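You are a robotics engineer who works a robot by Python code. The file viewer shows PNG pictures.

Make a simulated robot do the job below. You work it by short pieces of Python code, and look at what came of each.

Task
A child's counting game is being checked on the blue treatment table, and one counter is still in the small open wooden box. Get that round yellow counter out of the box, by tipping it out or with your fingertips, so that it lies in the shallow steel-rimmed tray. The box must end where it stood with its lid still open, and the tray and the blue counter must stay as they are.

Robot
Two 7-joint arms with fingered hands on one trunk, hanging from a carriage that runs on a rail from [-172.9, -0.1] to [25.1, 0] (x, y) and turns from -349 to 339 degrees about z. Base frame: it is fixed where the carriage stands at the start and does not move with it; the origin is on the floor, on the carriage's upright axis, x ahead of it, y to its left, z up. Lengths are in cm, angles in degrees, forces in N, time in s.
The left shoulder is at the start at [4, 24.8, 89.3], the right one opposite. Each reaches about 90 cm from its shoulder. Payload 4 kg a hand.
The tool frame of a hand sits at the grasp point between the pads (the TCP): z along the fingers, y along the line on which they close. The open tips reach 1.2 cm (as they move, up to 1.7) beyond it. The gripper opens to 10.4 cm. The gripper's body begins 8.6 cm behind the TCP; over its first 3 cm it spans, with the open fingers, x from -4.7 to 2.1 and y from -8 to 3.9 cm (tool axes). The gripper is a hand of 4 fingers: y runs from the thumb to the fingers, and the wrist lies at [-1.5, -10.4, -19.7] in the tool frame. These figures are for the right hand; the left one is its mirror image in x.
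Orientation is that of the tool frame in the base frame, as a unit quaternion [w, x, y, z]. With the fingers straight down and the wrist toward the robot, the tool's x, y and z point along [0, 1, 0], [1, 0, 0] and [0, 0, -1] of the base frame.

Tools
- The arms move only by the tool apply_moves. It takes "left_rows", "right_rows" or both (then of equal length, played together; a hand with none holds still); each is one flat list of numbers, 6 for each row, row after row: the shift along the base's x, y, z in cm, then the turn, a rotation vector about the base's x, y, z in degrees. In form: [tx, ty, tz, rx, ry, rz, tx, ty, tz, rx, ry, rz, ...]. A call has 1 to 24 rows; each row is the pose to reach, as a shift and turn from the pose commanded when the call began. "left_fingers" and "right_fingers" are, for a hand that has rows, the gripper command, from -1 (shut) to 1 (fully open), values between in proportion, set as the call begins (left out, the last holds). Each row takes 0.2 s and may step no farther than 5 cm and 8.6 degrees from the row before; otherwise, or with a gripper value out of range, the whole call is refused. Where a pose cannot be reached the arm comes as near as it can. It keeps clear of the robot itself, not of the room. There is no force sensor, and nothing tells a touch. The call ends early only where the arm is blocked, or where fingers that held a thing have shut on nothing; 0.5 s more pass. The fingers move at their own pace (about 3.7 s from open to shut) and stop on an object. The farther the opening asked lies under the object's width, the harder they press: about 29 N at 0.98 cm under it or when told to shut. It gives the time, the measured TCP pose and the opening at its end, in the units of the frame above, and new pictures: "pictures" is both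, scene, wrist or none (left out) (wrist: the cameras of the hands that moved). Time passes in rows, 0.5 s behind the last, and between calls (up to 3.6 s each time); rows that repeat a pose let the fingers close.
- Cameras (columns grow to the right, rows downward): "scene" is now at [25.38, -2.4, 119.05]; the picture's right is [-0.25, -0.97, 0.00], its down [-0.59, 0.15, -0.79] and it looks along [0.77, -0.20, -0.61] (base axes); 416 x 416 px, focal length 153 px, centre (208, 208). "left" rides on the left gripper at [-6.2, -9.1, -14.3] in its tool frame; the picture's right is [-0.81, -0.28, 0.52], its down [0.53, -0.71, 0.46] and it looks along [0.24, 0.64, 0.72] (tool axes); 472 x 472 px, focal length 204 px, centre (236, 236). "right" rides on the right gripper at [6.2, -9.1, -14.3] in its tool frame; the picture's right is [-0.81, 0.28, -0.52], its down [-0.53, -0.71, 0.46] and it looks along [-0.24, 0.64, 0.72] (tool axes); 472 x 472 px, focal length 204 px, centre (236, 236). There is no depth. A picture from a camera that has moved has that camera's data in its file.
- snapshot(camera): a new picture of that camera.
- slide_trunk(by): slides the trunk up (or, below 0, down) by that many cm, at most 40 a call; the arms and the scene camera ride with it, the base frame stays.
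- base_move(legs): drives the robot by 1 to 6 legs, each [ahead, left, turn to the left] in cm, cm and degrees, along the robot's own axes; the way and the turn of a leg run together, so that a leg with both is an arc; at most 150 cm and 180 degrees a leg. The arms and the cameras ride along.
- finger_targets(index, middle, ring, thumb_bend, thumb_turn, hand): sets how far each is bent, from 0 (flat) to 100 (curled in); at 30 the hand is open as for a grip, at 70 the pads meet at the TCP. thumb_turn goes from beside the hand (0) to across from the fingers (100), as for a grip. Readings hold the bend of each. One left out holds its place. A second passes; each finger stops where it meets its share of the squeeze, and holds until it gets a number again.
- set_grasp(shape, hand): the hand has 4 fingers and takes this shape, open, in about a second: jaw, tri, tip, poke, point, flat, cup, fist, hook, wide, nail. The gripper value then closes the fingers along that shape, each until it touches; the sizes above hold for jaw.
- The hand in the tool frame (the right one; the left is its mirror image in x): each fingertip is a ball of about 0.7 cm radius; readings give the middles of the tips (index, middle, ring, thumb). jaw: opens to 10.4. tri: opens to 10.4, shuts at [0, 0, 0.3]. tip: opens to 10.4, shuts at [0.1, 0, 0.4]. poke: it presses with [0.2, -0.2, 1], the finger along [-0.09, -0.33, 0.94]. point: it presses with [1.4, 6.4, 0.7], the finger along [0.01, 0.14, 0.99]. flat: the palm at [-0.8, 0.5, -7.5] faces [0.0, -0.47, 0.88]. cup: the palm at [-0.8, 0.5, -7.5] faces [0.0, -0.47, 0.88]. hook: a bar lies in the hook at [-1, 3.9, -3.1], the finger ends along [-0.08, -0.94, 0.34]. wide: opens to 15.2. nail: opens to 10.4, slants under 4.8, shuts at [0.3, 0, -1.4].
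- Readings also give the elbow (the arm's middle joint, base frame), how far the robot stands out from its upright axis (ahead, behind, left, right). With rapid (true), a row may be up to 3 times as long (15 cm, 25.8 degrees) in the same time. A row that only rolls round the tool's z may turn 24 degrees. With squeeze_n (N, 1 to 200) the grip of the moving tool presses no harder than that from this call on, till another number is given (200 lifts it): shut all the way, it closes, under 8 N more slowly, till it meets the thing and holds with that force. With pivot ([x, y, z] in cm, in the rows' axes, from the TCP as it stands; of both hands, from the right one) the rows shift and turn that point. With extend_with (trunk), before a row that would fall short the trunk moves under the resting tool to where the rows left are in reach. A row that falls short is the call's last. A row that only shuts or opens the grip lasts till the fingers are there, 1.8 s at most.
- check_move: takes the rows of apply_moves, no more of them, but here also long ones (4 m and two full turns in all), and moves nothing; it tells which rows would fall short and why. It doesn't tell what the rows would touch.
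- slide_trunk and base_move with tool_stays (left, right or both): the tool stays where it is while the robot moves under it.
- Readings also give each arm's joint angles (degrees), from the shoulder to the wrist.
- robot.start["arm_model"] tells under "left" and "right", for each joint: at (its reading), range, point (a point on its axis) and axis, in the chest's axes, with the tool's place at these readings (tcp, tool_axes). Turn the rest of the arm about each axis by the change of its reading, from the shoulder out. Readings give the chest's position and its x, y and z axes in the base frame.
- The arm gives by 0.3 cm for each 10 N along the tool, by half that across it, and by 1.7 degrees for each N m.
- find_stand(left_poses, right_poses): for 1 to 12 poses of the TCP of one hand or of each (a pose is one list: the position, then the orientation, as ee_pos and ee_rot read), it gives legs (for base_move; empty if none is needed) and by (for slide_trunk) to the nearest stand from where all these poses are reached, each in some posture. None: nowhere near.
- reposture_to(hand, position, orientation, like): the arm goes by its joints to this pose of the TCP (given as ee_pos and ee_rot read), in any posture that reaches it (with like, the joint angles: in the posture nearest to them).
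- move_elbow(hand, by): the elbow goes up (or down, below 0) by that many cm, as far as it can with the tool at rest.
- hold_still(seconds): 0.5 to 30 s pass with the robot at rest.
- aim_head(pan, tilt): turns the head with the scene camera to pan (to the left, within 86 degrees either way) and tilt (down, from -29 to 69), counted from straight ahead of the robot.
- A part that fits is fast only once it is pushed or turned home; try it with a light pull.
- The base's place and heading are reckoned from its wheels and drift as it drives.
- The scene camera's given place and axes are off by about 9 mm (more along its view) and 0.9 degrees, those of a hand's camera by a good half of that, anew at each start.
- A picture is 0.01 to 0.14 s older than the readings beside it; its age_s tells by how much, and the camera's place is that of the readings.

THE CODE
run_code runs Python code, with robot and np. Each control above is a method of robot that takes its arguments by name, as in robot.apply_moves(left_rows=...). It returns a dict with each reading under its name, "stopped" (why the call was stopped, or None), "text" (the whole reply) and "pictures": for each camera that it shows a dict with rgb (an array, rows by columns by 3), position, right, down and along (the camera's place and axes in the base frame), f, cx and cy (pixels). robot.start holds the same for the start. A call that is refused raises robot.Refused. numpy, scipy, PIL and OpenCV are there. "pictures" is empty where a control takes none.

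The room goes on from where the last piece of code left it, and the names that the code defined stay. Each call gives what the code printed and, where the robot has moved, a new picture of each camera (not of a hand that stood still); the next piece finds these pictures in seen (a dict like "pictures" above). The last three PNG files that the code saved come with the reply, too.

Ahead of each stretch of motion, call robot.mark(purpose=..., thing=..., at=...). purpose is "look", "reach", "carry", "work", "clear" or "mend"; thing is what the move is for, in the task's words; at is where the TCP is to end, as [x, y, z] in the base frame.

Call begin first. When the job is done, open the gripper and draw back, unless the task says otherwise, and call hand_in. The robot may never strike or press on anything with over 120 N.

Request:
begin()

```text
The code runs in /workdir/runs/start0.
time: 0.0
left_ee_pos: [47.98, 12.68, 83.69]
left_ee_rot: [0.0, 0.708, 0.707, -0.001]
left_grip_width: 10.39
left_shape: jaw
left_bend: [30.0, 30.0, 30.0, 30.0, 97.0]
left_fingertips: [[-0.65, 5.84, 0.25], [1.11, 5.87, 0.31], [2.79, 5.9, 0.01], [0.04, -5.92, 0.07]]
left_joint angles: [70.2, 34.7, -44.1, 122.8, 53.0, -115.2, 60.7]
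left_elbow: [30.88, 41.41, 81.83]
right_ee_pos: [52.86, -39.71, 80.28]
right_ee_rot: [0.0, 0.707, 0.707, 0.0]
right_grip_width: 10.33
right_shape: jaw
right_bend: [30.0, 30.0, 30.0, 30.0, 97.0]
right_fingertips: [[0.56, 5.81, 0.27], [-1.11, 5.92, 0.4], [-2.83, 5.91, -0.03], [0.01, -5.92, 0.17]]
right_joint angles: [38.9, 55.5, -5.8, 111.7, 56.5, -99.3, 21.3]
right_elbow: [18.06, -51.48, 76.79]
trunk travel left (down, up): [-9.5, 66.8]
robot x, y, heading: [0.28, 0.4, -0.1]
stands out: [60.5, 9.4, 49.5, 59.4]
chest position: [0.0, -0.0, 89.3]
chest axes: [[1.0, 0.0, 0.0], [0.0, 1.0, 0.0], [0.0, 0.0, 1.0]]
head pan, tilt: [-14.3, 37.4]
at 0 s; pictures: scene, right, left
```

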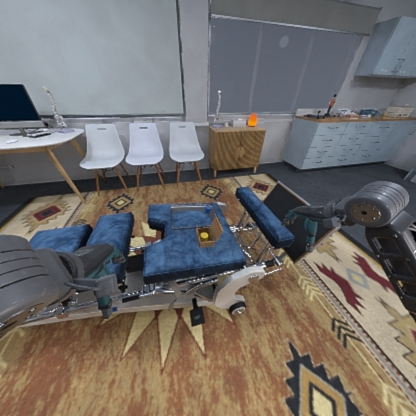

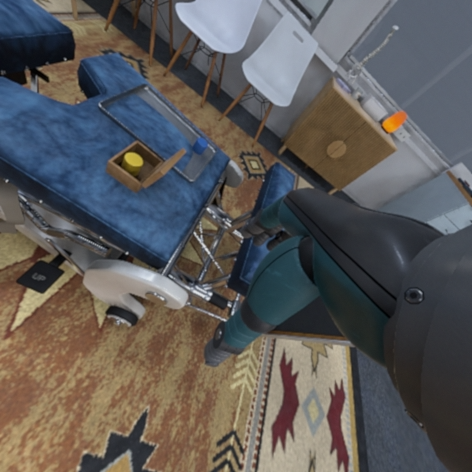

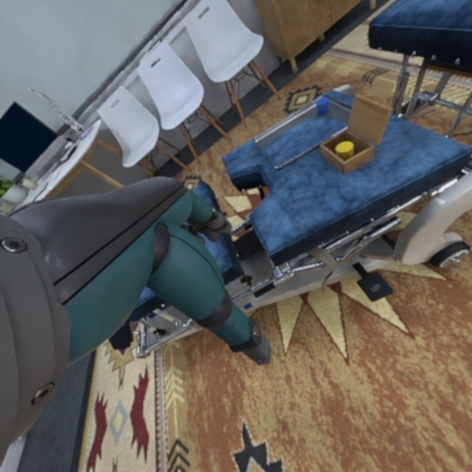

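```python
import numpy as np, cv2
from PIL import Image
print(robot.start.keys())
P0=robot.start['pictures']
for k,p in P0.items():
    print(k,{a:(np.round(b,4).tolist() if a!='rgb' else b.shape) for a,b in p.items()})
print(robot.start['arm_model'])
def crop(p,x0,y0,x1,y1,s,name,grid=10):
    im=p['rgb'][y0:y1,x0:x1]
    im=cv2.resize(np.ascontiguousarray(im),None,fx=s,fy=s,interpolation=cv2.INTER_CUBIC)
    if grid:
        for x in range((x0//grid+1)*grid,x1,grid):
            X=int((x-x0+.5)*s); cv2.line(im,(X,0),(X,8),(255,255,255),1); cv2.putText(im,str(x),(X-12,20),0,.4,(255,255,255),1)
        for y in range((y0//grid+1)*grid,y1,grid):
            Y=int((y-y0+.5)*s); cv2.line(im,(0,Y),(8,Y),(255,255,255),1); cv2.putText(im,str(y),(10,Y+4),0,.4,(255,255,255),1)
    Image.fromarray(im).save(name)
    return im
crop(P0['scene'],155,190,245,265,11,'a.png')
crop(P0['right'],85,70,235,210,7,'b.png')
crop(P0['left'],255,70,405,200,7,'c.png')
```

```text
dict_keys(['stopped', 'text', 'time', 'left_ee_pos', 'left_ee_rot', 'left_grip_width', 'left_shape', 'left_bend', 'left_fingertips', 'left_joint angles', 'left_elbow', 'right_ee_pos', 'right_ee_rot', 'right_grip_width', 'right_shape', 'right_bend', 'right_fingertips', 'right_joint angles', 'right_elbow', 'trunk travel left (down, up)', 'robot x, y, heading', 'stands out', 'chest position', 'chest axes', 'head pan, tilt', 'pictures', 'arm_model'])
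scene {'position': [25.38, -2.4, 119.05], 'right': [-0.2475, -0.9689, 0.0], 'down': [-0.5881, 0.1502, -0.7947], 'along': [0.77, -0.1967, -0.607], 'f': 152.8, 'cx': 208.0, 'cy': 208.0, 'age_s': 0.046, 'rgb': (416, 416, 3)}
right {'position': [43.7, -33.36, 94.77], 'right': [0.2738, -0.8094, 0.5196], 'down': [-0.7131, -0.5333, -0.455], 'along': [0.6454, -0.2459, -0.7232], 'f': 203.5, 'cx': 236.0, 'cy': 236.0, 'age_s': 0.031, 'rgb': (472, 472, 3)}
left {'position': [38.77, 6.49, 98.0], 'right': [-0.2762, -0.8091, -0.5187], 'down': [-0.713, 0.5344, -0.4539], 'along': [0.6445, 0.2444, -0.7245], 'f': 203.5, 'cx': 236.0, 'cy': 236.0, 'age_s': 0.048, 'rgb': (472, 472, 3)}
{'left': {'at': [70.2, 34.67, -44.12, 122.85, 53.0, -115.17, 60.72], 'range': [[-66.0, 170.0], [-23.0, 147.0], [-147.0, 147.0], [2.0, 144.0], [-164.0, 164.0], [-115.0, 115.0], [-172.0, 172.0]], 'point': [[4.0, 17.65, 0.0], [4.0, 24.83, 0.0], [11.53, 30.36, -2.71], [31.0, 41.52, -7.37], [35.13, 33.16, -0.38], [37.46, 14.29, 14.11], [40.77, 14.29, 9.71]], 'axis': [[0.0, -1.0, 0.0], [0.3388, 0.0, 0.9409], [-0.7738, -0.5689, 0.2786], [0.1484, -0.5904, -0.7933], [-0.0977, 0.7895, -0.6059], [-0.6967, -0.489, -0.5249], [-0.6017, -0.0001, 0.7987]], 'slides': [False, False, False, False, False, False, False], 'tcp': [47.9, 12.79, -5.62], 'tool_axes': [[-0.0001, 1.0, 0.0001], [1.0, 0.0001, -0.0001], [-0.0001, 0.0001, -1.0]]}, 'right': {'at': [38.9, 55.52, -5.82, 111.69, 56.52, -99.35, 21.25], 'range': [[-66.0, 170.0], [-23.0, 147.0], [-147.0, 147.0], [2.0, 144.0], [-164.0, 164.0], [-115.0, 115.0], [-172.0, 172.0]], 'point': [[4.0, -17.65, 0.0], [4.0, -24.83, 0.0], [7.46, -32.85, -4.29], [18.08, -51.4, -12.57], [27.19, -49.66, -5.51], [42.42, -41.1, 10.81], [45.73, -41.1, 6.41]], 'axis': [[0.0, -1.0, 0.0], [-0.7782, 0.0,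 -0.628], [0.3555, -0.8244, -0.4405], [-0.436, -0.5631, 0.702], [0.6369, 0.358, 0.6828], [0.2898, -0.9319, 0.2183], [0.6015, -0.0001, -0.7988]], 'slides': [False, False, False, False, False, False, False], 'tcp': [52.85, -39.61, -8.92], 'tool_axes': [[-0.0002, 1.0, -0.0003], [1.0, 0.0002, -0.0003], [-0.0003, -0.0003, -1.0]]}}
at 0 s; pictures: a.png, b.png, c.png
```

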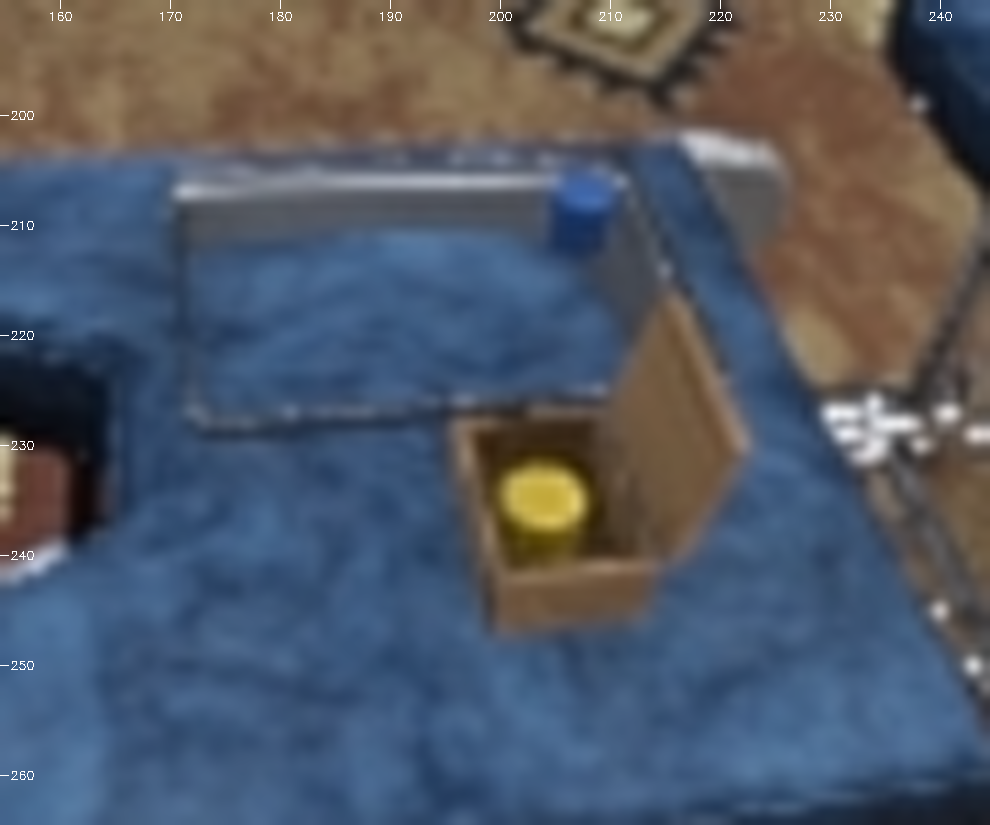

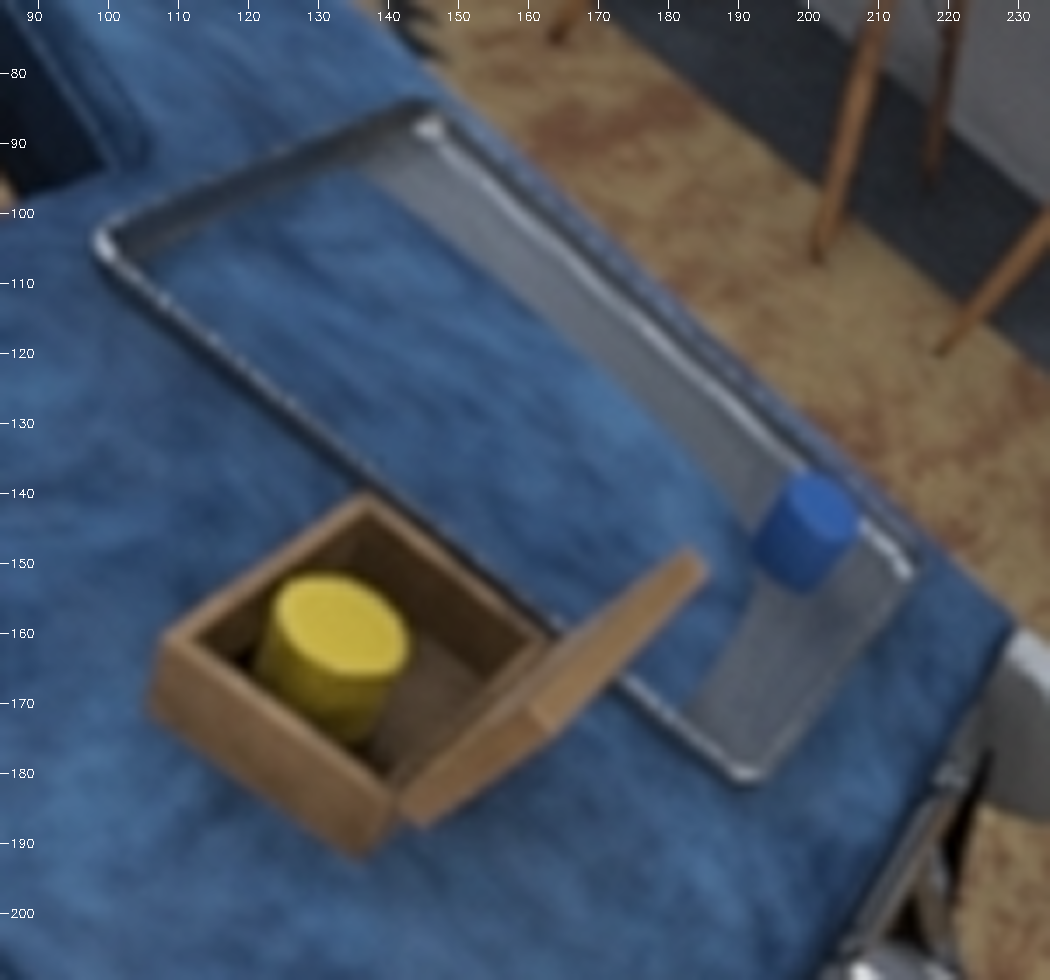

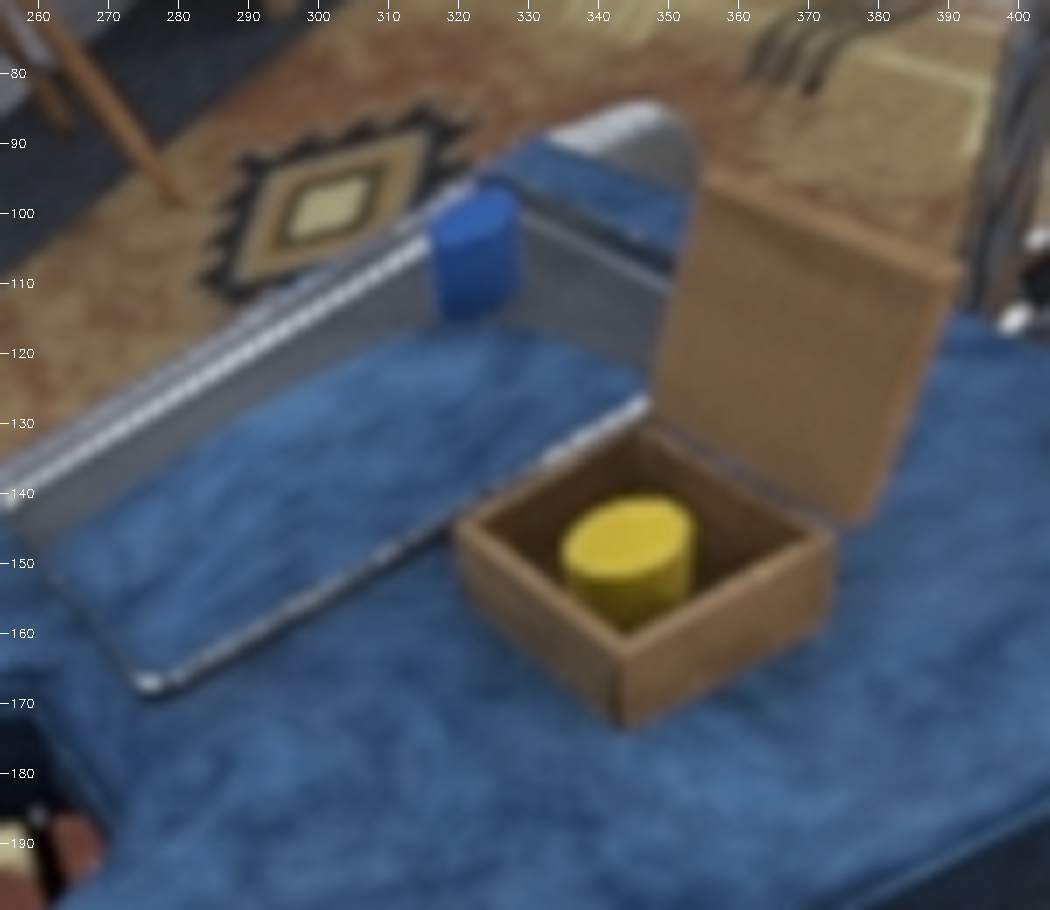

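```python
def ray(p,u,v):
    d=np.array(p['along'])+np.array(p['right'])*(u-p['cx'])/p['f']+np.array(p['down'])*(v-p['cy'])/p['f']
    return np.array(p['position'],float),d/np.linalg.norm(d)
def proj(p,X):
    d=np.array(X,float)-np.array(p['position'])
    z=d@np.array(p['along'])
    return np.stack([p['cx']+p['f']*(d@np.array(p['right']))/z,p['cy']+p['f']*(d@np.array(p['down']))/z],-1)
def tri(obs):
    A=np.zeros((3,3));b=np.zeros(3)
    for p,uv in obs:
        o,d=ray(p,*uv);M=np.eye(3)-np.outer(d,d);A+=M;b+=M@o
    X=np.linalg.solve(A,b)
    return X,[np.round(proj(p,X)-uv,1).tolist() for p,uv in obs]
def onz(p,uv,z):
    o,d=ray(p,*uv);return o+d*(z-o[2])/d[2]
S=lambda X,Y:(P0['scene'],np.array([155+X/11,190+Y/11]))
R=lambda X,Y:(P0['right'],np.array([85+X/7,70+Y/7]))
L=lambda X,Y:(P0['left'],np.array([255+X/7,70+Y/7]))
pts={'yel_top':[S(543,497),R(341,624),L(628,537)],
'blue_top':[S(586,189),R(822,506),L(474,215)],
'box_nl_top':[S(494,573),R(163,638),L(620,657)],
'box_fl_top':[S(450,421),R(367,492),L(453,525)],
'box_nr_top':[S(660,566),R(393,803),L(836,537)],
'box_fr_top':[S(607,410),R(556,636),L(645,417)],
'box_nl_bot':[S(495,634),R(147,710),L(622,730)],
'box_nr_bot':[S(645,620),R(362,860),L(828,618)],
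'lid_n_top':[S(750,440),R(540,715),L(960,268)],
'lid_f_top':[S(675,293),R(697,555),L(703,175)],
'tray_nl':[S(198,425),R(100,245),L(148,686)],
'tray_fl':[S(180,185),R(428,118)],
'tray_fr':[S(622,172),R(912,570),L(495,185)],
}
for k,o in pts.items():
    X,e=tri(o); X2,e2=tri(o[1:]) if len(o)>2 else (X,e)
    print(k,X.round(1),e,'| hands',X2.round(1),e2)
```

```text
yel_top [ 81.9 -15.5  55.4] [[1.3, 0.6], [0.1, -1.8], [-1.9, 1.0]] | hands [ 81.4 -15.8  55.5] [[0.3, -0.5], [0.3, 0.4]]
blue_top [107.4 -24.2  54.1] [[0.9, 0.9], [0.6, -1.2], [-1.8, 0.3]] | hands [106.5 -24.4  54.3] [[0.1, -0.2], [0.1, 0.2]]
box_nl_top [ 77.7 -12.2  54.9] [[1.6, 1.2], [0.4, -2.7], [-2.5, 0.7]] | hands [ 77.1 -12.6  55. ] [[0.4, -0.7], [0.4, 0.5]]
box_fl_top [ 88.8 -12.2  54.8] [[1.4, 0.6], [0.0, -1.8], [-2.1, 1.1]] | hands [ 88.2 -12.6  55.1] [[0.3, -0.5], [0.3, 0.4]]
box_nr_top [ 77.6 -20.3  53.8] [[1.1, 0.4], [-0.2, -1.3], [-1.9, 0.9]] | hands [ 77.3 -20.6  54. ] [[0.2, -0.3], [0.2, 0.2]]
box_fr_top [ 88.3 -20.3  54.3] [[0.8, 0.4], [-0.3, -0.4], [-1.7, 0.0]] | hands [ 87.9 -20.5  54.5] [[-0.2, 0.4], [-0.2, -0.4]]
box_nl_bot [ 77.6 -11.9  51.1] [[1.2, 0.4], [0.1, -1.9], [-1.5, 1.1]] | hands [ 77.2 -12.3  51.3] [[0.4, -0.8], [0.5, 0.6]]
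box_nr_bot [ 77.5 -19.8  50.2] [[1.4, 0.0], [-0.6, -1.3], [-2.1, 1.4]] | hands [ 77.2 -20.1  50.5] [[0.2, -0.3], [0.2, 0.3]]
lid_n_top [ 77.  -24.   61.9] [[0.7, 0.9], [0.4, -1.4], [-1.8, -0.1]] | hands [ 76.6 -24.2  61.9] [[0.1, -0.1], [0.1, 0.1]]
lid_f_top [ 88.6 -23.9  61.6] [[0.6, 0.6], [0.6, -1.5], [-1.1, 0.8]] | hands [ 88.2 -24.   61.6] [[0.4, -0.7], [0.4, 0.7]]
tray_nl [93.1  1.  53.6] [[1.4, 0.6], [0.4, -2.2], [-1.6, 1.4]] | hands [92.3  0.4 54. ] [[0.5, -1.0], [0.5, 0.7]]
tray_fl [117.2   1.6  52.1] [[-0.1, 0.9], [1.4, -1.5]] | hands [117.2   1.6  52.1] [[-0.1, 0.9], [1.4, -1.5]]
tray_fr [114.4 -28.7  50. ] [[1.0, 0.5], [0.4, -1.5], [-1.4, 1.2]] | hands [113.5 -28.9  50.3] [[0.4, -0.7], [0.4, 0.7]]
at 0 s; pictures: none, as the robot has not moved
```

```python
crop(P0['scene'],0,160,416,340,3,'a.png',20)
crop(P0['right'],0,0,340,340,3,'b.png',20)
crop(P0['left'],132,0,472,340,3,'c.png',20)
q=[0,.7071,.7071,0]
print(robot.find_stand(right_poses=[[81.5,-15.8,54.5]+q,[81.5,-15.8,66]+q,[101,-12,62]+q,[101,-12,54]+q])['text'])
print(robot.find_stand(left_poses=[[81.5,-15.8,54.5]+q,[81.5,-15.8,66]+q,[101,-12,62]+q,[101,-12,54]+q])['text'])
```

```text
legs: [[22.45, 0.01, 0.0], [0.0, 0.0, 30.0]]
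by: 0.0
legs: [[22.45, 0.01, 0.0], [0.0, 0.0, -60.0]]
by: 0.0
at 0 s; pictures: scene, a.png, b.png, c.png
```

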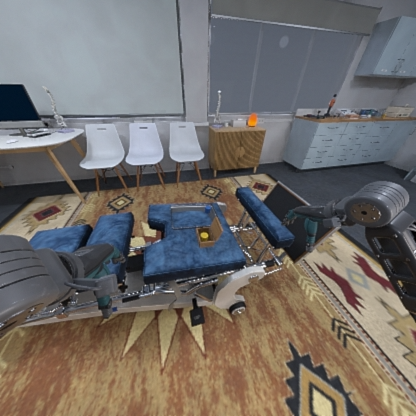

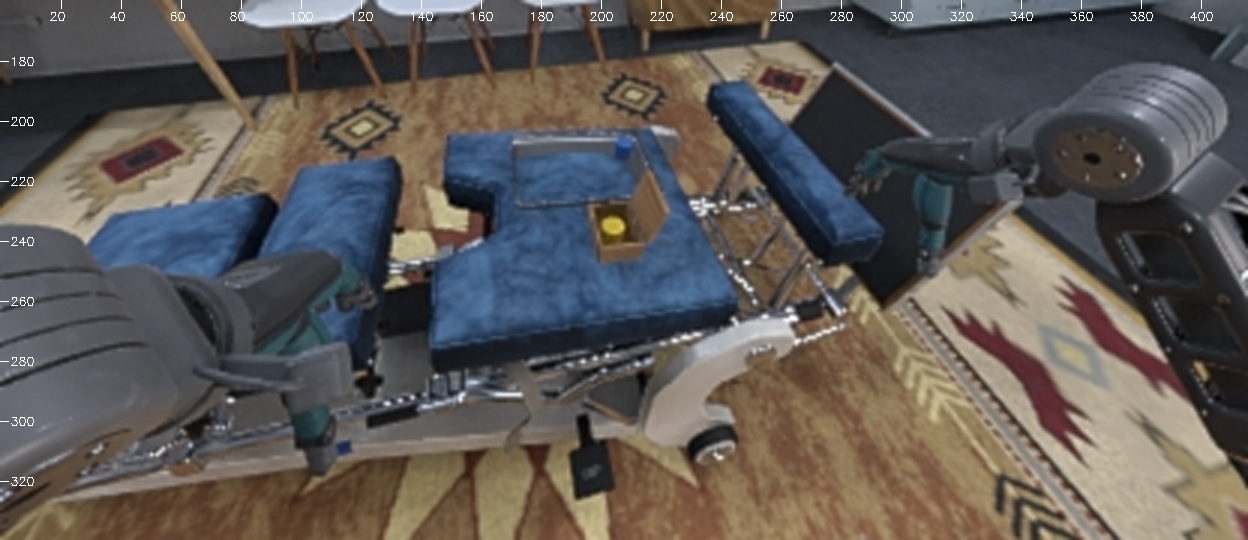

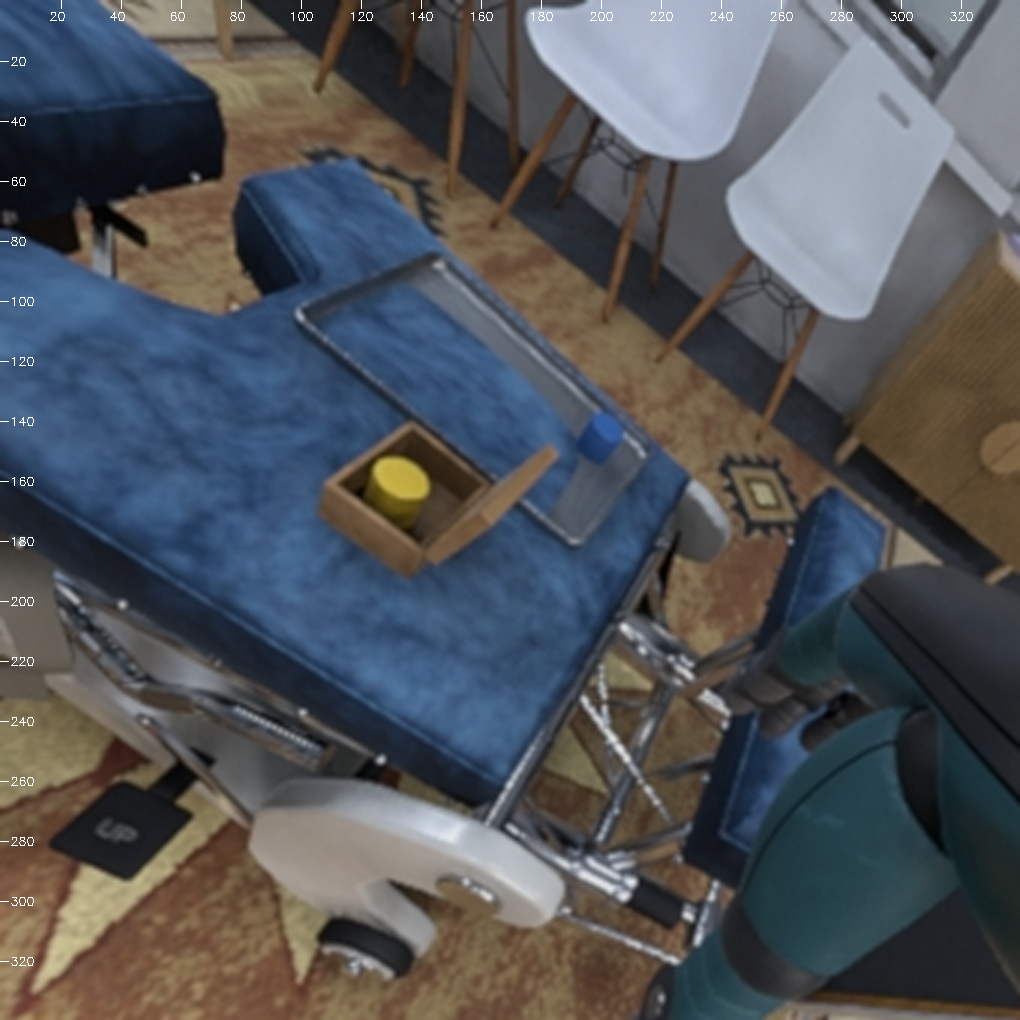

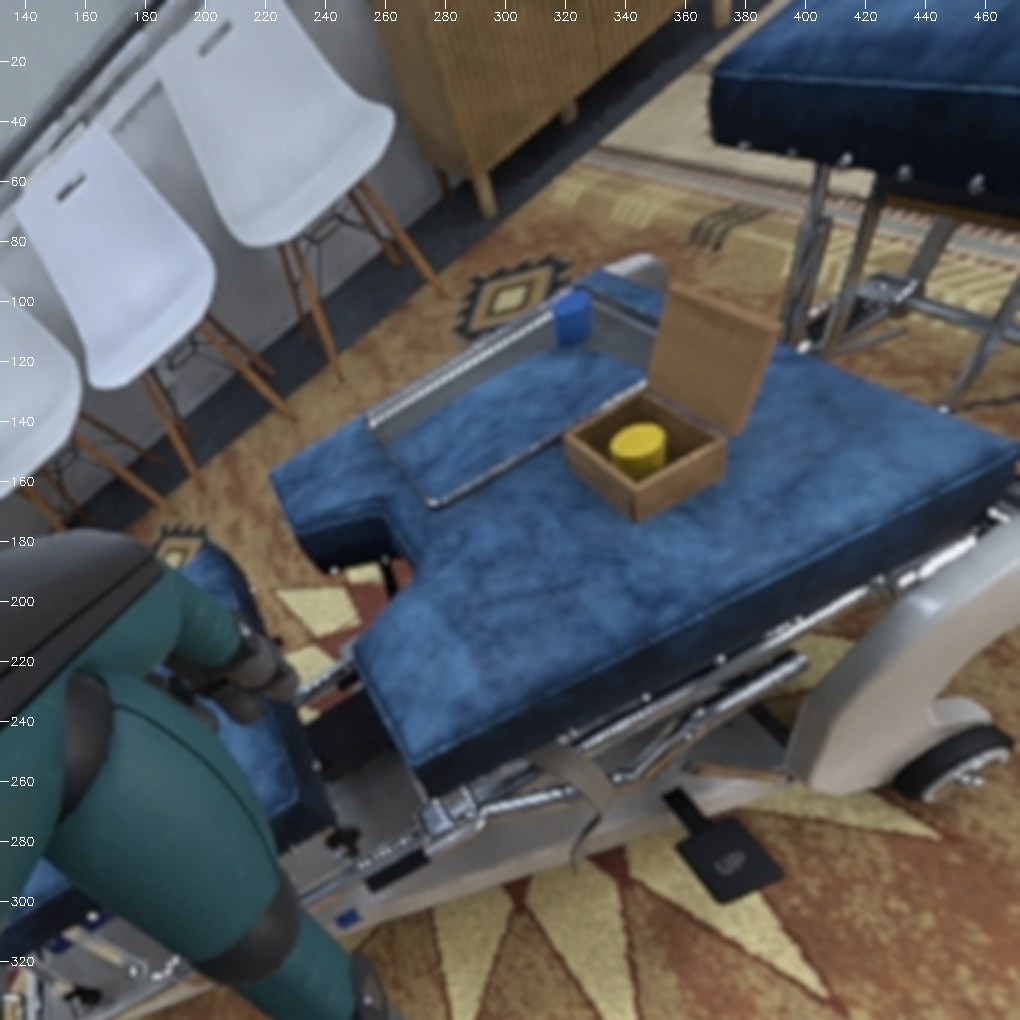

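```python
S=lambda X,Y:(P0['scene'],np.array([X/3,160+Y/3]))
R=lambda X,Y:(P0['right'],np.array([X/3,Y/3]))
L=lambda X,Y:(P0['left'],np.array([132+X/3,Y/3]))
for k,o in {'pad_far_l':[S(713,87),R(830,490),L(715,68)],'pad_near_l':[S(836,243),R(722,835)],
 'cush_near_r':[S(735,295),R(497,775),L(1020,445)],'cush_near_l':[S(433,346),L(417,765)],'cush_far_l':[S(448,137),R(352,160),L(272,473)],'cush_far_r':[S(648,131),R(688,472),L(600,270)],
 'mid_far_r':[S(393,160),R(215,93),L(208,545)]}.items():
    print(k,*tri(o))
from scipy.spatial.transform import Rotation as Rot
from scipy.optimize import least_squares
AM=robot.start['arm_model']
def fk(hand,q):
    m=AM[hand];Rm=np.eye(3);t=np.zeros(3);ps=[]
    for i in range(7):
        a=np.array(m['axis'][i]);p=np.array(m['point'][i])
        ps.append(Rm@p+t)
        Ri=Rot.from_rotvec(a/np.linalg.norm(a)*np.radians(q[i]-m['at'][i])).as_matrix()
        t=Rm@(p-Ri@p)+t;Rm=Rm@Ri
    return Rm@np.array(m['tcp'])+t,Rm@np.array(m['tool_axes']).T,ps
for h in AM:
    p=np.array(AM[h]['point']);print(h,np.linalg.norm(p[3]-p[1]),np.linalg.norm(p[5]-p[3]))
    for e in (2,20,40,60):
        qq=list(AM[h]['at']);qq[3]=e;ps=fk(h,qq)[2];print(e,np.linalg.norm(ps[5]-ps[1]))
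```

```text
pad_far_l [120.50819639 -50.81689668  58.10197525] [[0.1, 0.1], [0.1, -0.2], [-0.4, 0.2]]
pad_near_l [ 66.93668905 -50.63245851  57.69995388] [[0.1, 0.1], [0.1, -0.3]]
cush_near_r [ 67.17073793 -34.26725775  47.80500072] [[1.4, 0.6], [-0.8, -1.2], [-3.1, 0.1]]
cush_near_l [56.03259449 11.40888026 70.70743903] [[-0.1, 1.0], [-0.7, -1.8]]
cush_far_l [122.28030807  15.72594935  52.24961843] [[1.8, 0.7], [0.5, -1.7], [-2.2, 1.2]]
cush_far_r [120.19836614 -34.1569879   47.24785132] [[1.1, 0.0], [-0.9, -0.1], [-1.8, 0.4]]
mid_far_r [119.63213651  29.08697959  50.2280407 ] [[0.9, 0.3], [0.9, -2.6], [-0.3, 1.6]]
left 32.58639286573462 35.27881659012955
2 67.68171473288743
20 67.62931103867197
40 65.62259210069729
60 61.625589204789776
right 32.59165844200015 35.28668304048993
2 67.69567758827361
20 67.64141444557481
40 65.6322877648632
60 61.63258933032874
at 0 s; pictures: none, as the robot has not moved
```

```python
robot.mark(purpose="reach",thing="round yellow counter",at=[76.9,-39.7,80.3])
r=robot.base_move(legs=[[24,0,0]])
print(r['text'])
P1={c:robot.snapshot(camera=c)['pictures'][c] for c in ('scene','right','left')}
def around(p,X,w,h,s,name):
    u,v=proj(p,X);H,W=p['rgb'].shape[:2]
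    x0=int(np.clip(u-w/2,0,W-w));y0=int(np.clip(v-h/2,0,H-h))
    print(name,x0,y0,s);return crop(p,x0,y0,x0+w,y0+h,s,name)
around(P1['scene'],[92,-15,54],90,90,11,'a.png')
around(P1['right'],[92,-15,54],170,190,6,'b.png')
around(P1['left'],[92,-15,54],180,170,6,'c.png');
```

```text
time: 2.2
left_ee_pos: [71.92, 12.84, 83.7]
left_ee_rot: [0.0, 0.708, 0.707, -0.001]
left_grip_width: 10.39
left_shape: jaw
left_bend: [30.0, 30.0, 30.0, 30.0, 97.0]
left_fingertips: [[-0.65, 5.84, 0.25], [1.11, 5.87, 0.31], [2.79, 5.9, 0.01], [0.04, -5.92, 0.07]]
left_joint angles: [70.2, 34.7, -44.1, 122.9, 53.0, -115.2, 60.7]
left_elbow: [55.06, 41.65, 81.86]
right_ee_pos: [76.82, -39.65, 80.4]
right_ee_rot: [0.0, 0.707, 0.707, 0.0]
right_grip_width: 10.33
right_shape: jaw
right_bend: [30.0, 30.0, 30.0, 30.0, 97.0]
right_fingertips: [[0.56, 5.81, 0.27], [-1.11, 5.92, 0.4], [-2.83, 5.91, -0.03], [0.01, -5.92, 0.17]]
right_joint angles: [38.9, 55.5, -5.8, 111.7, 56.5, -99.3, 21.3]
right_elbow: [42.02, -51.34, 76.6]
trunk travel left (down, up): [-9.5, 66.8]
robot x, y, heading: [23.56, -0.23, 0.1]
stands out: [60.6, 9.4, 49.5, 59.4]
chest position: [23.89, -0.0, 89.3]
chest axes: [[1.0, 0.0, 0.0008], [0.0, 1.0, 0.0], [-0.0008, 0.0, 1.0]]
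head pan, tilt: [-14.3, 37.4]
a.png 166 213 11
b.png 4 98 6
c.png 290 96 6
at 2 s; pictures: scene, right, left, a.png, b.png, c.png
```

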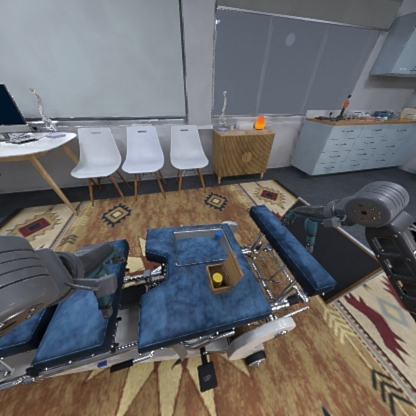

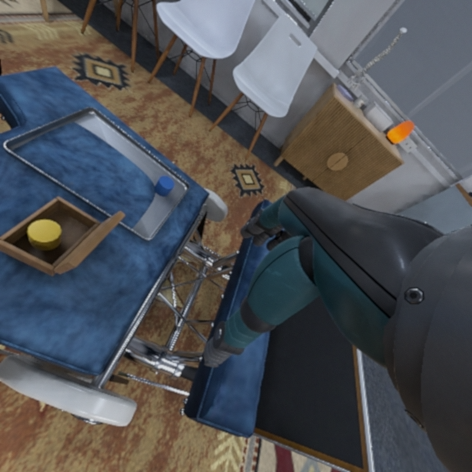

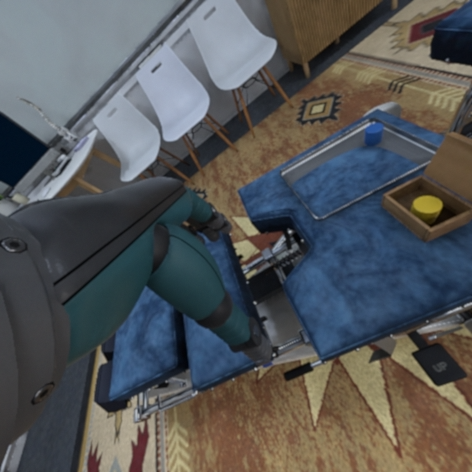

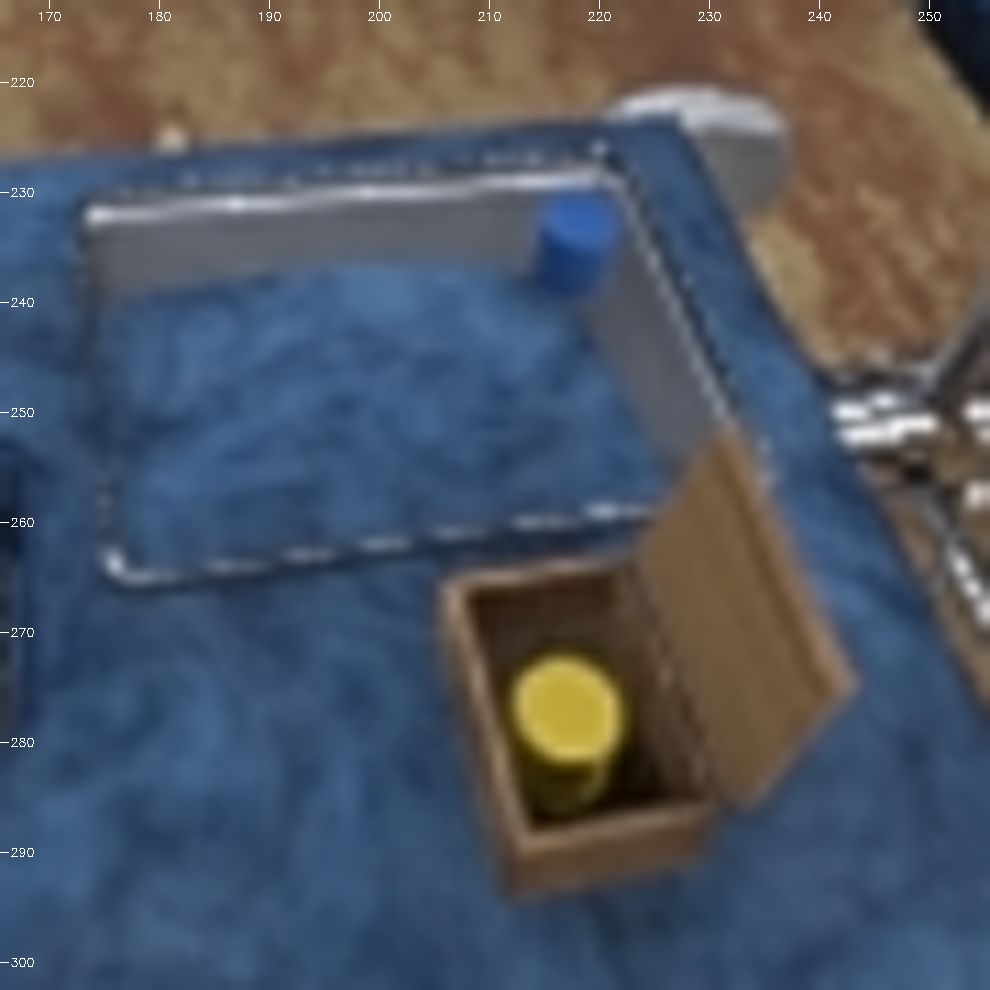

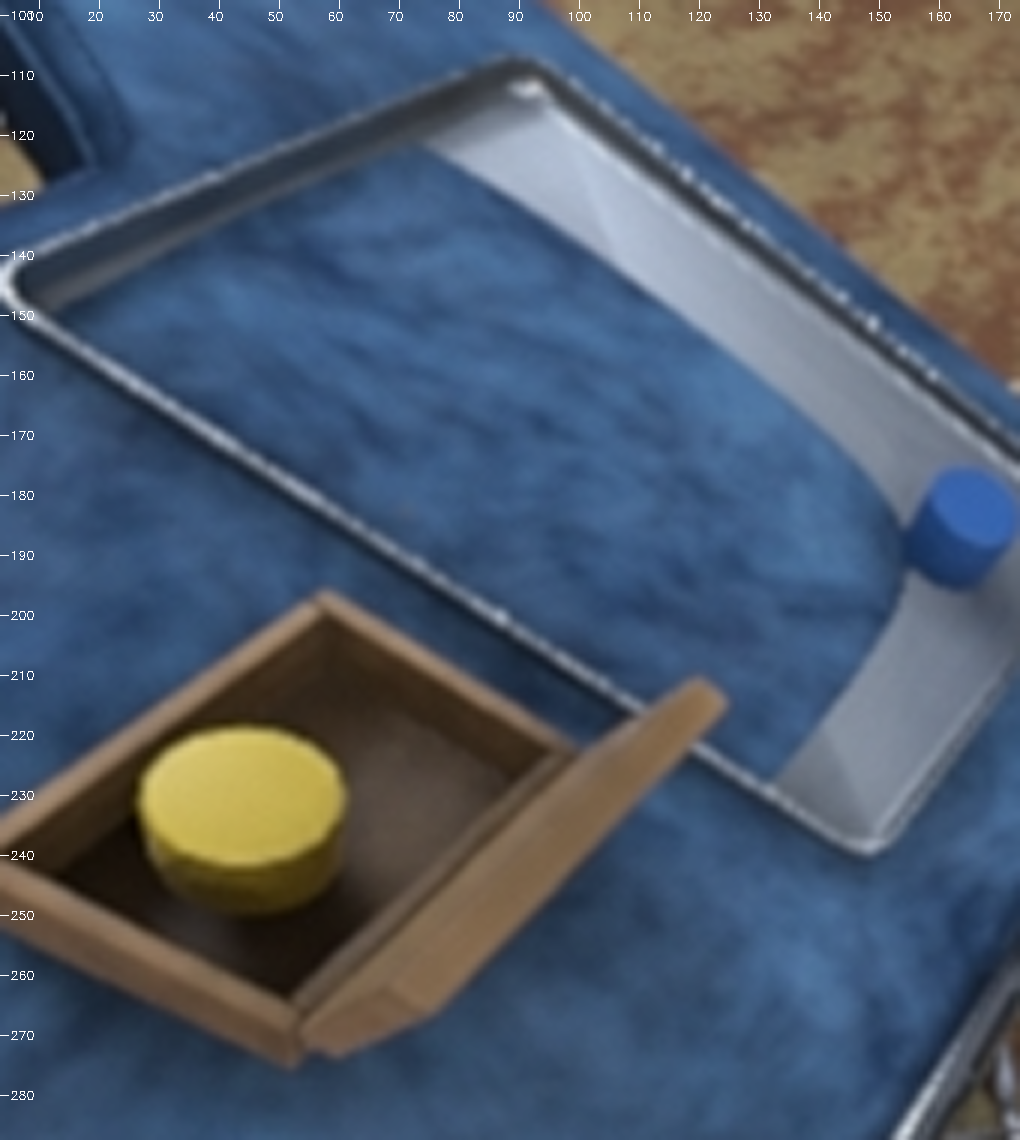

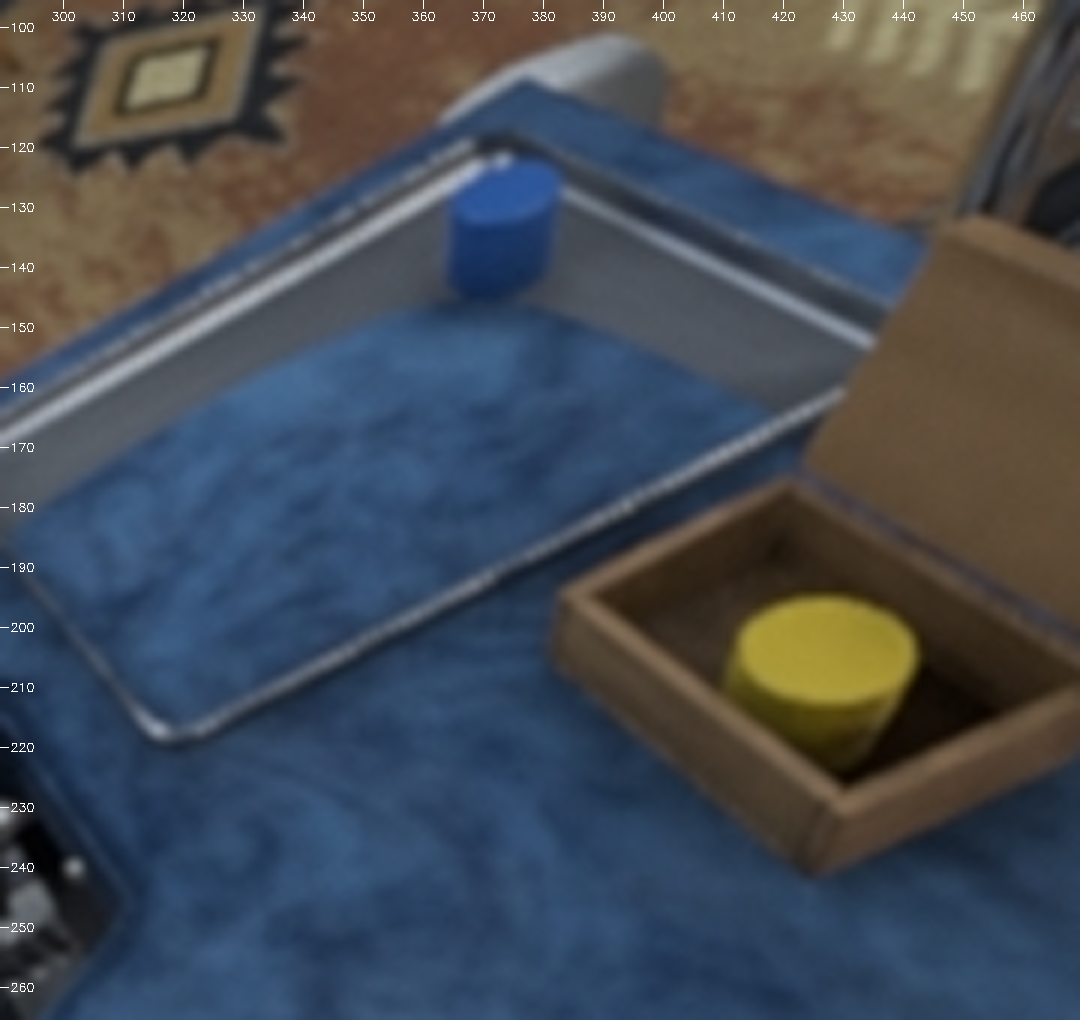

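```python
VI={'S0':P0['scene'],'R0':P0['right'],'L0':P0['left'],'S1':P1['scene'],'R1':P1['right'],'L1':P1['left']}
CR={'S0':(155,190,11),'R0':(85,70,7),'L0':(255,70,7),'S1':(166,213,11),'R1':(4,98,6),'L1':(290,96,6)}
raw={'yel_top':dict(S0=(543,497),R0=(341,624),L0=(628,537),S1=(568,709),R1=(243,796),L1=(826,649)),
'blue_top':dict(S0=(586,189),R0=(822,506),L0=(474,215),S1=(580,217),R1=(971,507),L1=(506,191)),
'nl_top':dict(S0=(494,573),R0=(163,638),L0=(620,657),S1=(514,850),L1=(838,813)),
'fl_top':dict(S0=(450,421),R0=(367,492),L0=(453,525),S1=(441,580),R1=(324,590),L1=(558,596)),
'nr_top':dict(S0=(660,566),R0=(393,803),L0=(836,537),S1=(720,815),R1=(297,1032)),
'fr_top':dict(R0=(556,636),L0=(645,417),R1=(582,750),L1=(795,472)),
'nl_bot':dict(S0=(495,634),R0=(147,710),L0=(622,730),S1=(508,902),L1=(812,880)),
'nr_bot':dict(S0=(645,620),R0=(362,860),L0=(828,618),S1=(697,868),R1=(295,1070)),
'fl_bot':dict(L0=(460,595),L1=(551,662)),
'nl_in':dict(R0=(193,637),L0=(624,638),S1=(530,829),R1=(18,860),L1=(840,789)),
'fl_in':dict(R0=(366,510),L0=(482,523),S1=(466,597),R1=(324,615),L1=(592,596)),
'nr_in':dict(R0=(387,778),L0=(806,535),R1=(290,1002)),
'lid_n':dict(S0=(750,440),R0=(540,715),L0=(960,268),S1=(850,688),R1=(412,997)),
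'lid_f':dict(S0=(675,293),R0=(697,555),L0=(703,175),S1=(732,428),R1=(716,688),L1=(958,217)),
'tray_nl':dict(S0=(198,425),R0=(100,245),L0=(148,686),S1=(118,573),R1=(6,282),L1=(166,735)),
'tray_fl':dict(R0=(425,102),R1=(520,58),S1=(88,197)),
'tray_nr':dict(R0=(747,778),R1=(870,850)),
'tray_fr':dict(L0=(490,175),L1=(490,133),S1=(605,150),R0=(918,562)),
'cush_fr':dict(L0=(535,138),L1=(523,78),S1=(678,115),S0=(675,140),R0=(1018,612)),
}
OBS=[(k,v,np.array([CR[v][0]+X/CR[v][2],CR[v][1]+Y/CR[v][2]])) for k,d in raw.items() for v,(X,Y) in d.items()]
free=['yel_top','blue_top','lid_n','lid_f','tray_nl','tray_fl','tray_nr','tray_fr','cush_fr']
def corr(p,c,dr=None):
    M=np.array([p['right'],p['down'],p['along']]).T
    pos=np.array(p['position'])+M@c[:3];M2=M@Rot.from_rotvec(np.radians(c[3:])).as_matrix()
    if dr is not None:
        Rz=Rot.from_euler('z',dr[2],degrees=True).as_matrix();pos=Rz@pos+[dr[0],dr[1],0];M2=Rz@M2
    return dict(p,position=pos,right=M2[:,0],down=M2[:,1],along=M2[:,2])
def unpack(x):
    cam={'S':x[0:6],'R':x[6:12],'L':x[12:18]};dr=x[18:21]
    c=x[21:24];Rb=Rot.from_rotvec(np.radians(x[24:27])).as_matrix();a,b,h,t=x[27:31]
    X={}
    for n,sx in(('n',-1),('f',1)):
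        for m,sy in(('l',1),('r',-1)):
            X[n+m+'_top']=c+Rb@[sx*a,sy*b,0];X[n+m+'_bot']=c+Rb@[sx*a,sy*b,-h];X[n+m+'_in']=c+Rb@[sx*(a-t),sy*(b-t),0]
    for i,k in enumerate(free):X[k]=x[31+3*i:34+3*i]
    V={v:corr(p,cam[v[0]],dr if v[1]=='0' else None) for v,p in VI.items()}
    return cam,X,V,c,Rb
def res(x):
    cam,X,V,c,Rb=unpack(x)
    e=[(proj(V[v],X[k])-uv)/(0.9 if k[:3] in('lid','tra','cus') else .4) for k,v,uv in OBS]
    e+=[cam['S']/[.5,.5,.8,.55,.55,.55],cam['R']/[.3,.3,.4,.3,.3,.3],cam['L']/[.3,.3,.4,.3,.3,.3],x[18:21]/[.4,.2,.2]]
    return np.concatenate(e)
x0=np.r_[np.zeros(21),82.6,-16.5,54.6,6,0,0,5.5,4,3.7,.5,np.concatenate([tri([(VI[v],uv) for kk,v,uv in OBS if kk==k])[0] for k in free])]
sol=least_squares(res,x0,loss='soft_l1');x=sol.x
cam,X,V,c,Rb=unpack(x)
np.set_printoptions(precision=2,suppress=True)
print(np.sqrt(np.mean(sol.fun**2)),cam,x[18:21]);print('box',x[21:31])
for k in free:print(k,X[k],'box frame',Rb.T@(X[k]-c))
print('sd',np.sqrt(np.diag(np.linalg.inv(sol.jac.T@sol.jac)))[21:34])
def draw(p,curves,C,w,h,s):
    u,v=proj(p,C);H,W=p['rgb'].shape[:2]
    x0=int(np.clip(u-w/2,0,W-w));y0=int(np.clip(v-h/2,0,H-h))
    im=cv2.resize(np.ascontiguousarray(p['rgb'][y0:y0+h,x0:x0+w]),None,fx=s,fy=s,interpolation=cv2.INTER_CUBIC)
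    im=(255*(im/255.)**.7).astype(np.uint8)
    for cu in curves:
        uv=(proj(p,np.array(cu))-[x0,y0])*s
        cv2.polylines(im,[uv.round().astype(np.int32)],True,(255,0,0),1)
    return im
def circ(C,r,Rb,dz=0):return [C+Rb@[r*np.cos(a),r*np.sin(a),dz] for a in np.linspace(0,2*np.pi,40)]
cv_=[[X[k+s] for k in('nl','fl','fr','nr')] for s in('_top','_in')]+[circ(X['yel_top'],2.05,Rb),circ(X['yel_top'],2.05,Rb,-4)]
Image.fromarray(np.vstack([np.hstack([draw(V[v],cv_,c,110,100,6) for v in vs]) for vs in(('R0','L0'),('R1','L1'))])).save('a.png')
```

```text
0.8620573919660658 {'S': array([ 0.13,  0.18,  1.59, -0.17,  0.45, -0.76]), 'R': array([ 0.03, -0.17, -0.04, -0.  ,  0.06,  0.48]), 'L': array([ 0.03,  0.09, -0.17,  0.1 , -0.21, -0.06])} [-0.46 -0.05  0.05]
box [ 82.4  -16.52  54.79   6.49  -0.69   0.16   5.47   4.02   3.75   0.64]
yel_top [ 81.29 -15.78  55.68] box frame [-1.1   0.84  0.81]
blue_top [106.68 -24.37  54.36] box frame [24.25 -7.93  0.17]
lid_n [ 76.75 -24.19  61.92] box frame [-5.58 -6.8   8.01]
lid_f [ 87.91 -24.1   61.84] box frame [ 5.57 -6.75  7.79]
tray_nl [92.18  0.44 54.2 ] box frame [ 9.8  16.75 -2.62]
tray_fl [113.12   0.1   54.85] box frame [30.75 16.42 -2.19]
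tray_nr [ 91.95 -28.92  50.6 ] box frame [  9.47 -12.82  -2.88]
tray_fr [114.59 -29.15  50.51] box frame [ 32.11 -13.14  -3.21]
cush_fr [120.27 -34.81  47.34] box frame [ 37.73 -19.14  -5.79]
sd [0.38 0.3  0.64 0.49 0.39 0.29 0.07 0.05 0.09 0.03 0.37 0.3  0.62]
at 2 s; pictures: a.png
```

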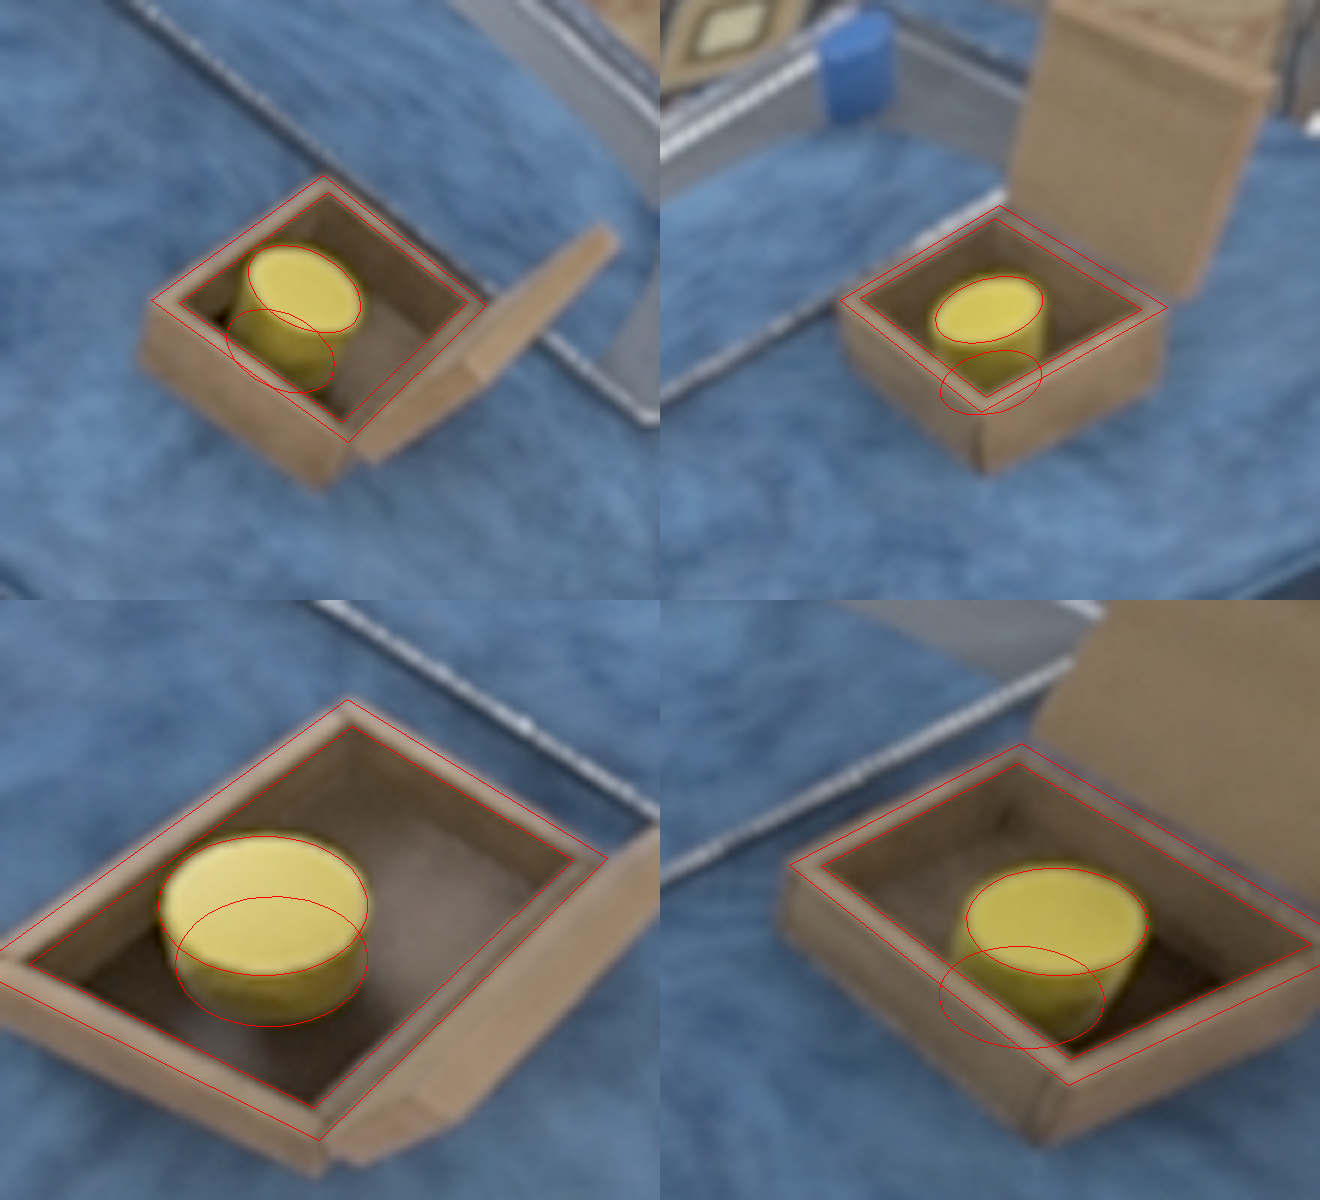

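```python
def q2R(q):return Rot.from_quat([q[1],q[2],q[3],q[0]])
Rdown=Rot.from_matrix(np.array([[0,1,0],[1,0,0],[0,0,-1]]).T)
Rg=Rot.from_euler('z',27,degrees=True)*Rot.from_euler('x',-5,degrees=True)*Rdown
print(Rg.as_matrix())
cur=np.array(r['right_ee_pos']);Rc=q2R(r['right_ee_rot'])
G=np.array([81.3,-15.7,55.0]);pre=G+[0,0,6.5]
rv=np.degrees((Rg*Rc.inv()).as_rotvec())
n=12;rows=[]
ctrl=np.array([pre[0],pre[1],77.])
for i in range(1,n+1):
    t=i/n;s=0.5*t+0.5*(3*t*t-2*t**3)
    p=(1-s)**2*cur+2*s*(1-s)*ctrl+s*s*pre
    rows+=list(p-cur)+list(rv*s)
print(np.array(rows).reshape(-1,6)[:,:3]+cur)
ck=robot.check_move(right_rows=[float(v) for v in rows]);print(ck['text'])
far=list(pre-cur)+list(rv)+list(G-cur)+list(rv)+list(G+[0,0,8]-cur)+list(rv)+list(np.array([101,-11,63])-cur)+list(rv)+list(np.array([101,-11,54])-cur)+list(rv)
print(robot.check_move(right_rows=[float(v) for v in far])['text'])
```

```text
[[-0.45  0.89  0.04]
 [ 0.89  0.45 -0.08]
 [-0.09 -0.   -1.  ]]
[[ 77.27 -37.25  80.02]
 [ 77.83 -34.23  79.41]
 [ 78.46 -30.91  78.52]
 [ 79.08 -27.56  77.32]
 [ 79.67 -24.43  75.8 ]
 [ 80.18 -21.69  73.97]
 [ 80.6  -19.46  71.89]
 [ 80.91 -17.8   69.62]
 [ 81.12 -16.69  67.3 ]
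 [ 81.24 -16.05  65.06]
 [ 81.29 -15.76  63.06]
 [ 81.3  -15.7   61.5 ]]
every row is in reach
right fingertips at the last pose, as now bent (base frame): [[86.1, -12.5, 61.1], [86.9, -14.0, 61.2], [87.7, -15.5, 61.7], [75.9, -18.4, 61.3]]
every row is in reach
right fingertips at the last pose, as now bent (base frame): [[105.8, -7.8, 53.6], [106.6, -9.3, 53.7], [107.4, -10.8, 54.2], [95.6, -13.7, 53.8]]
at 2 s; pictures: scene
```

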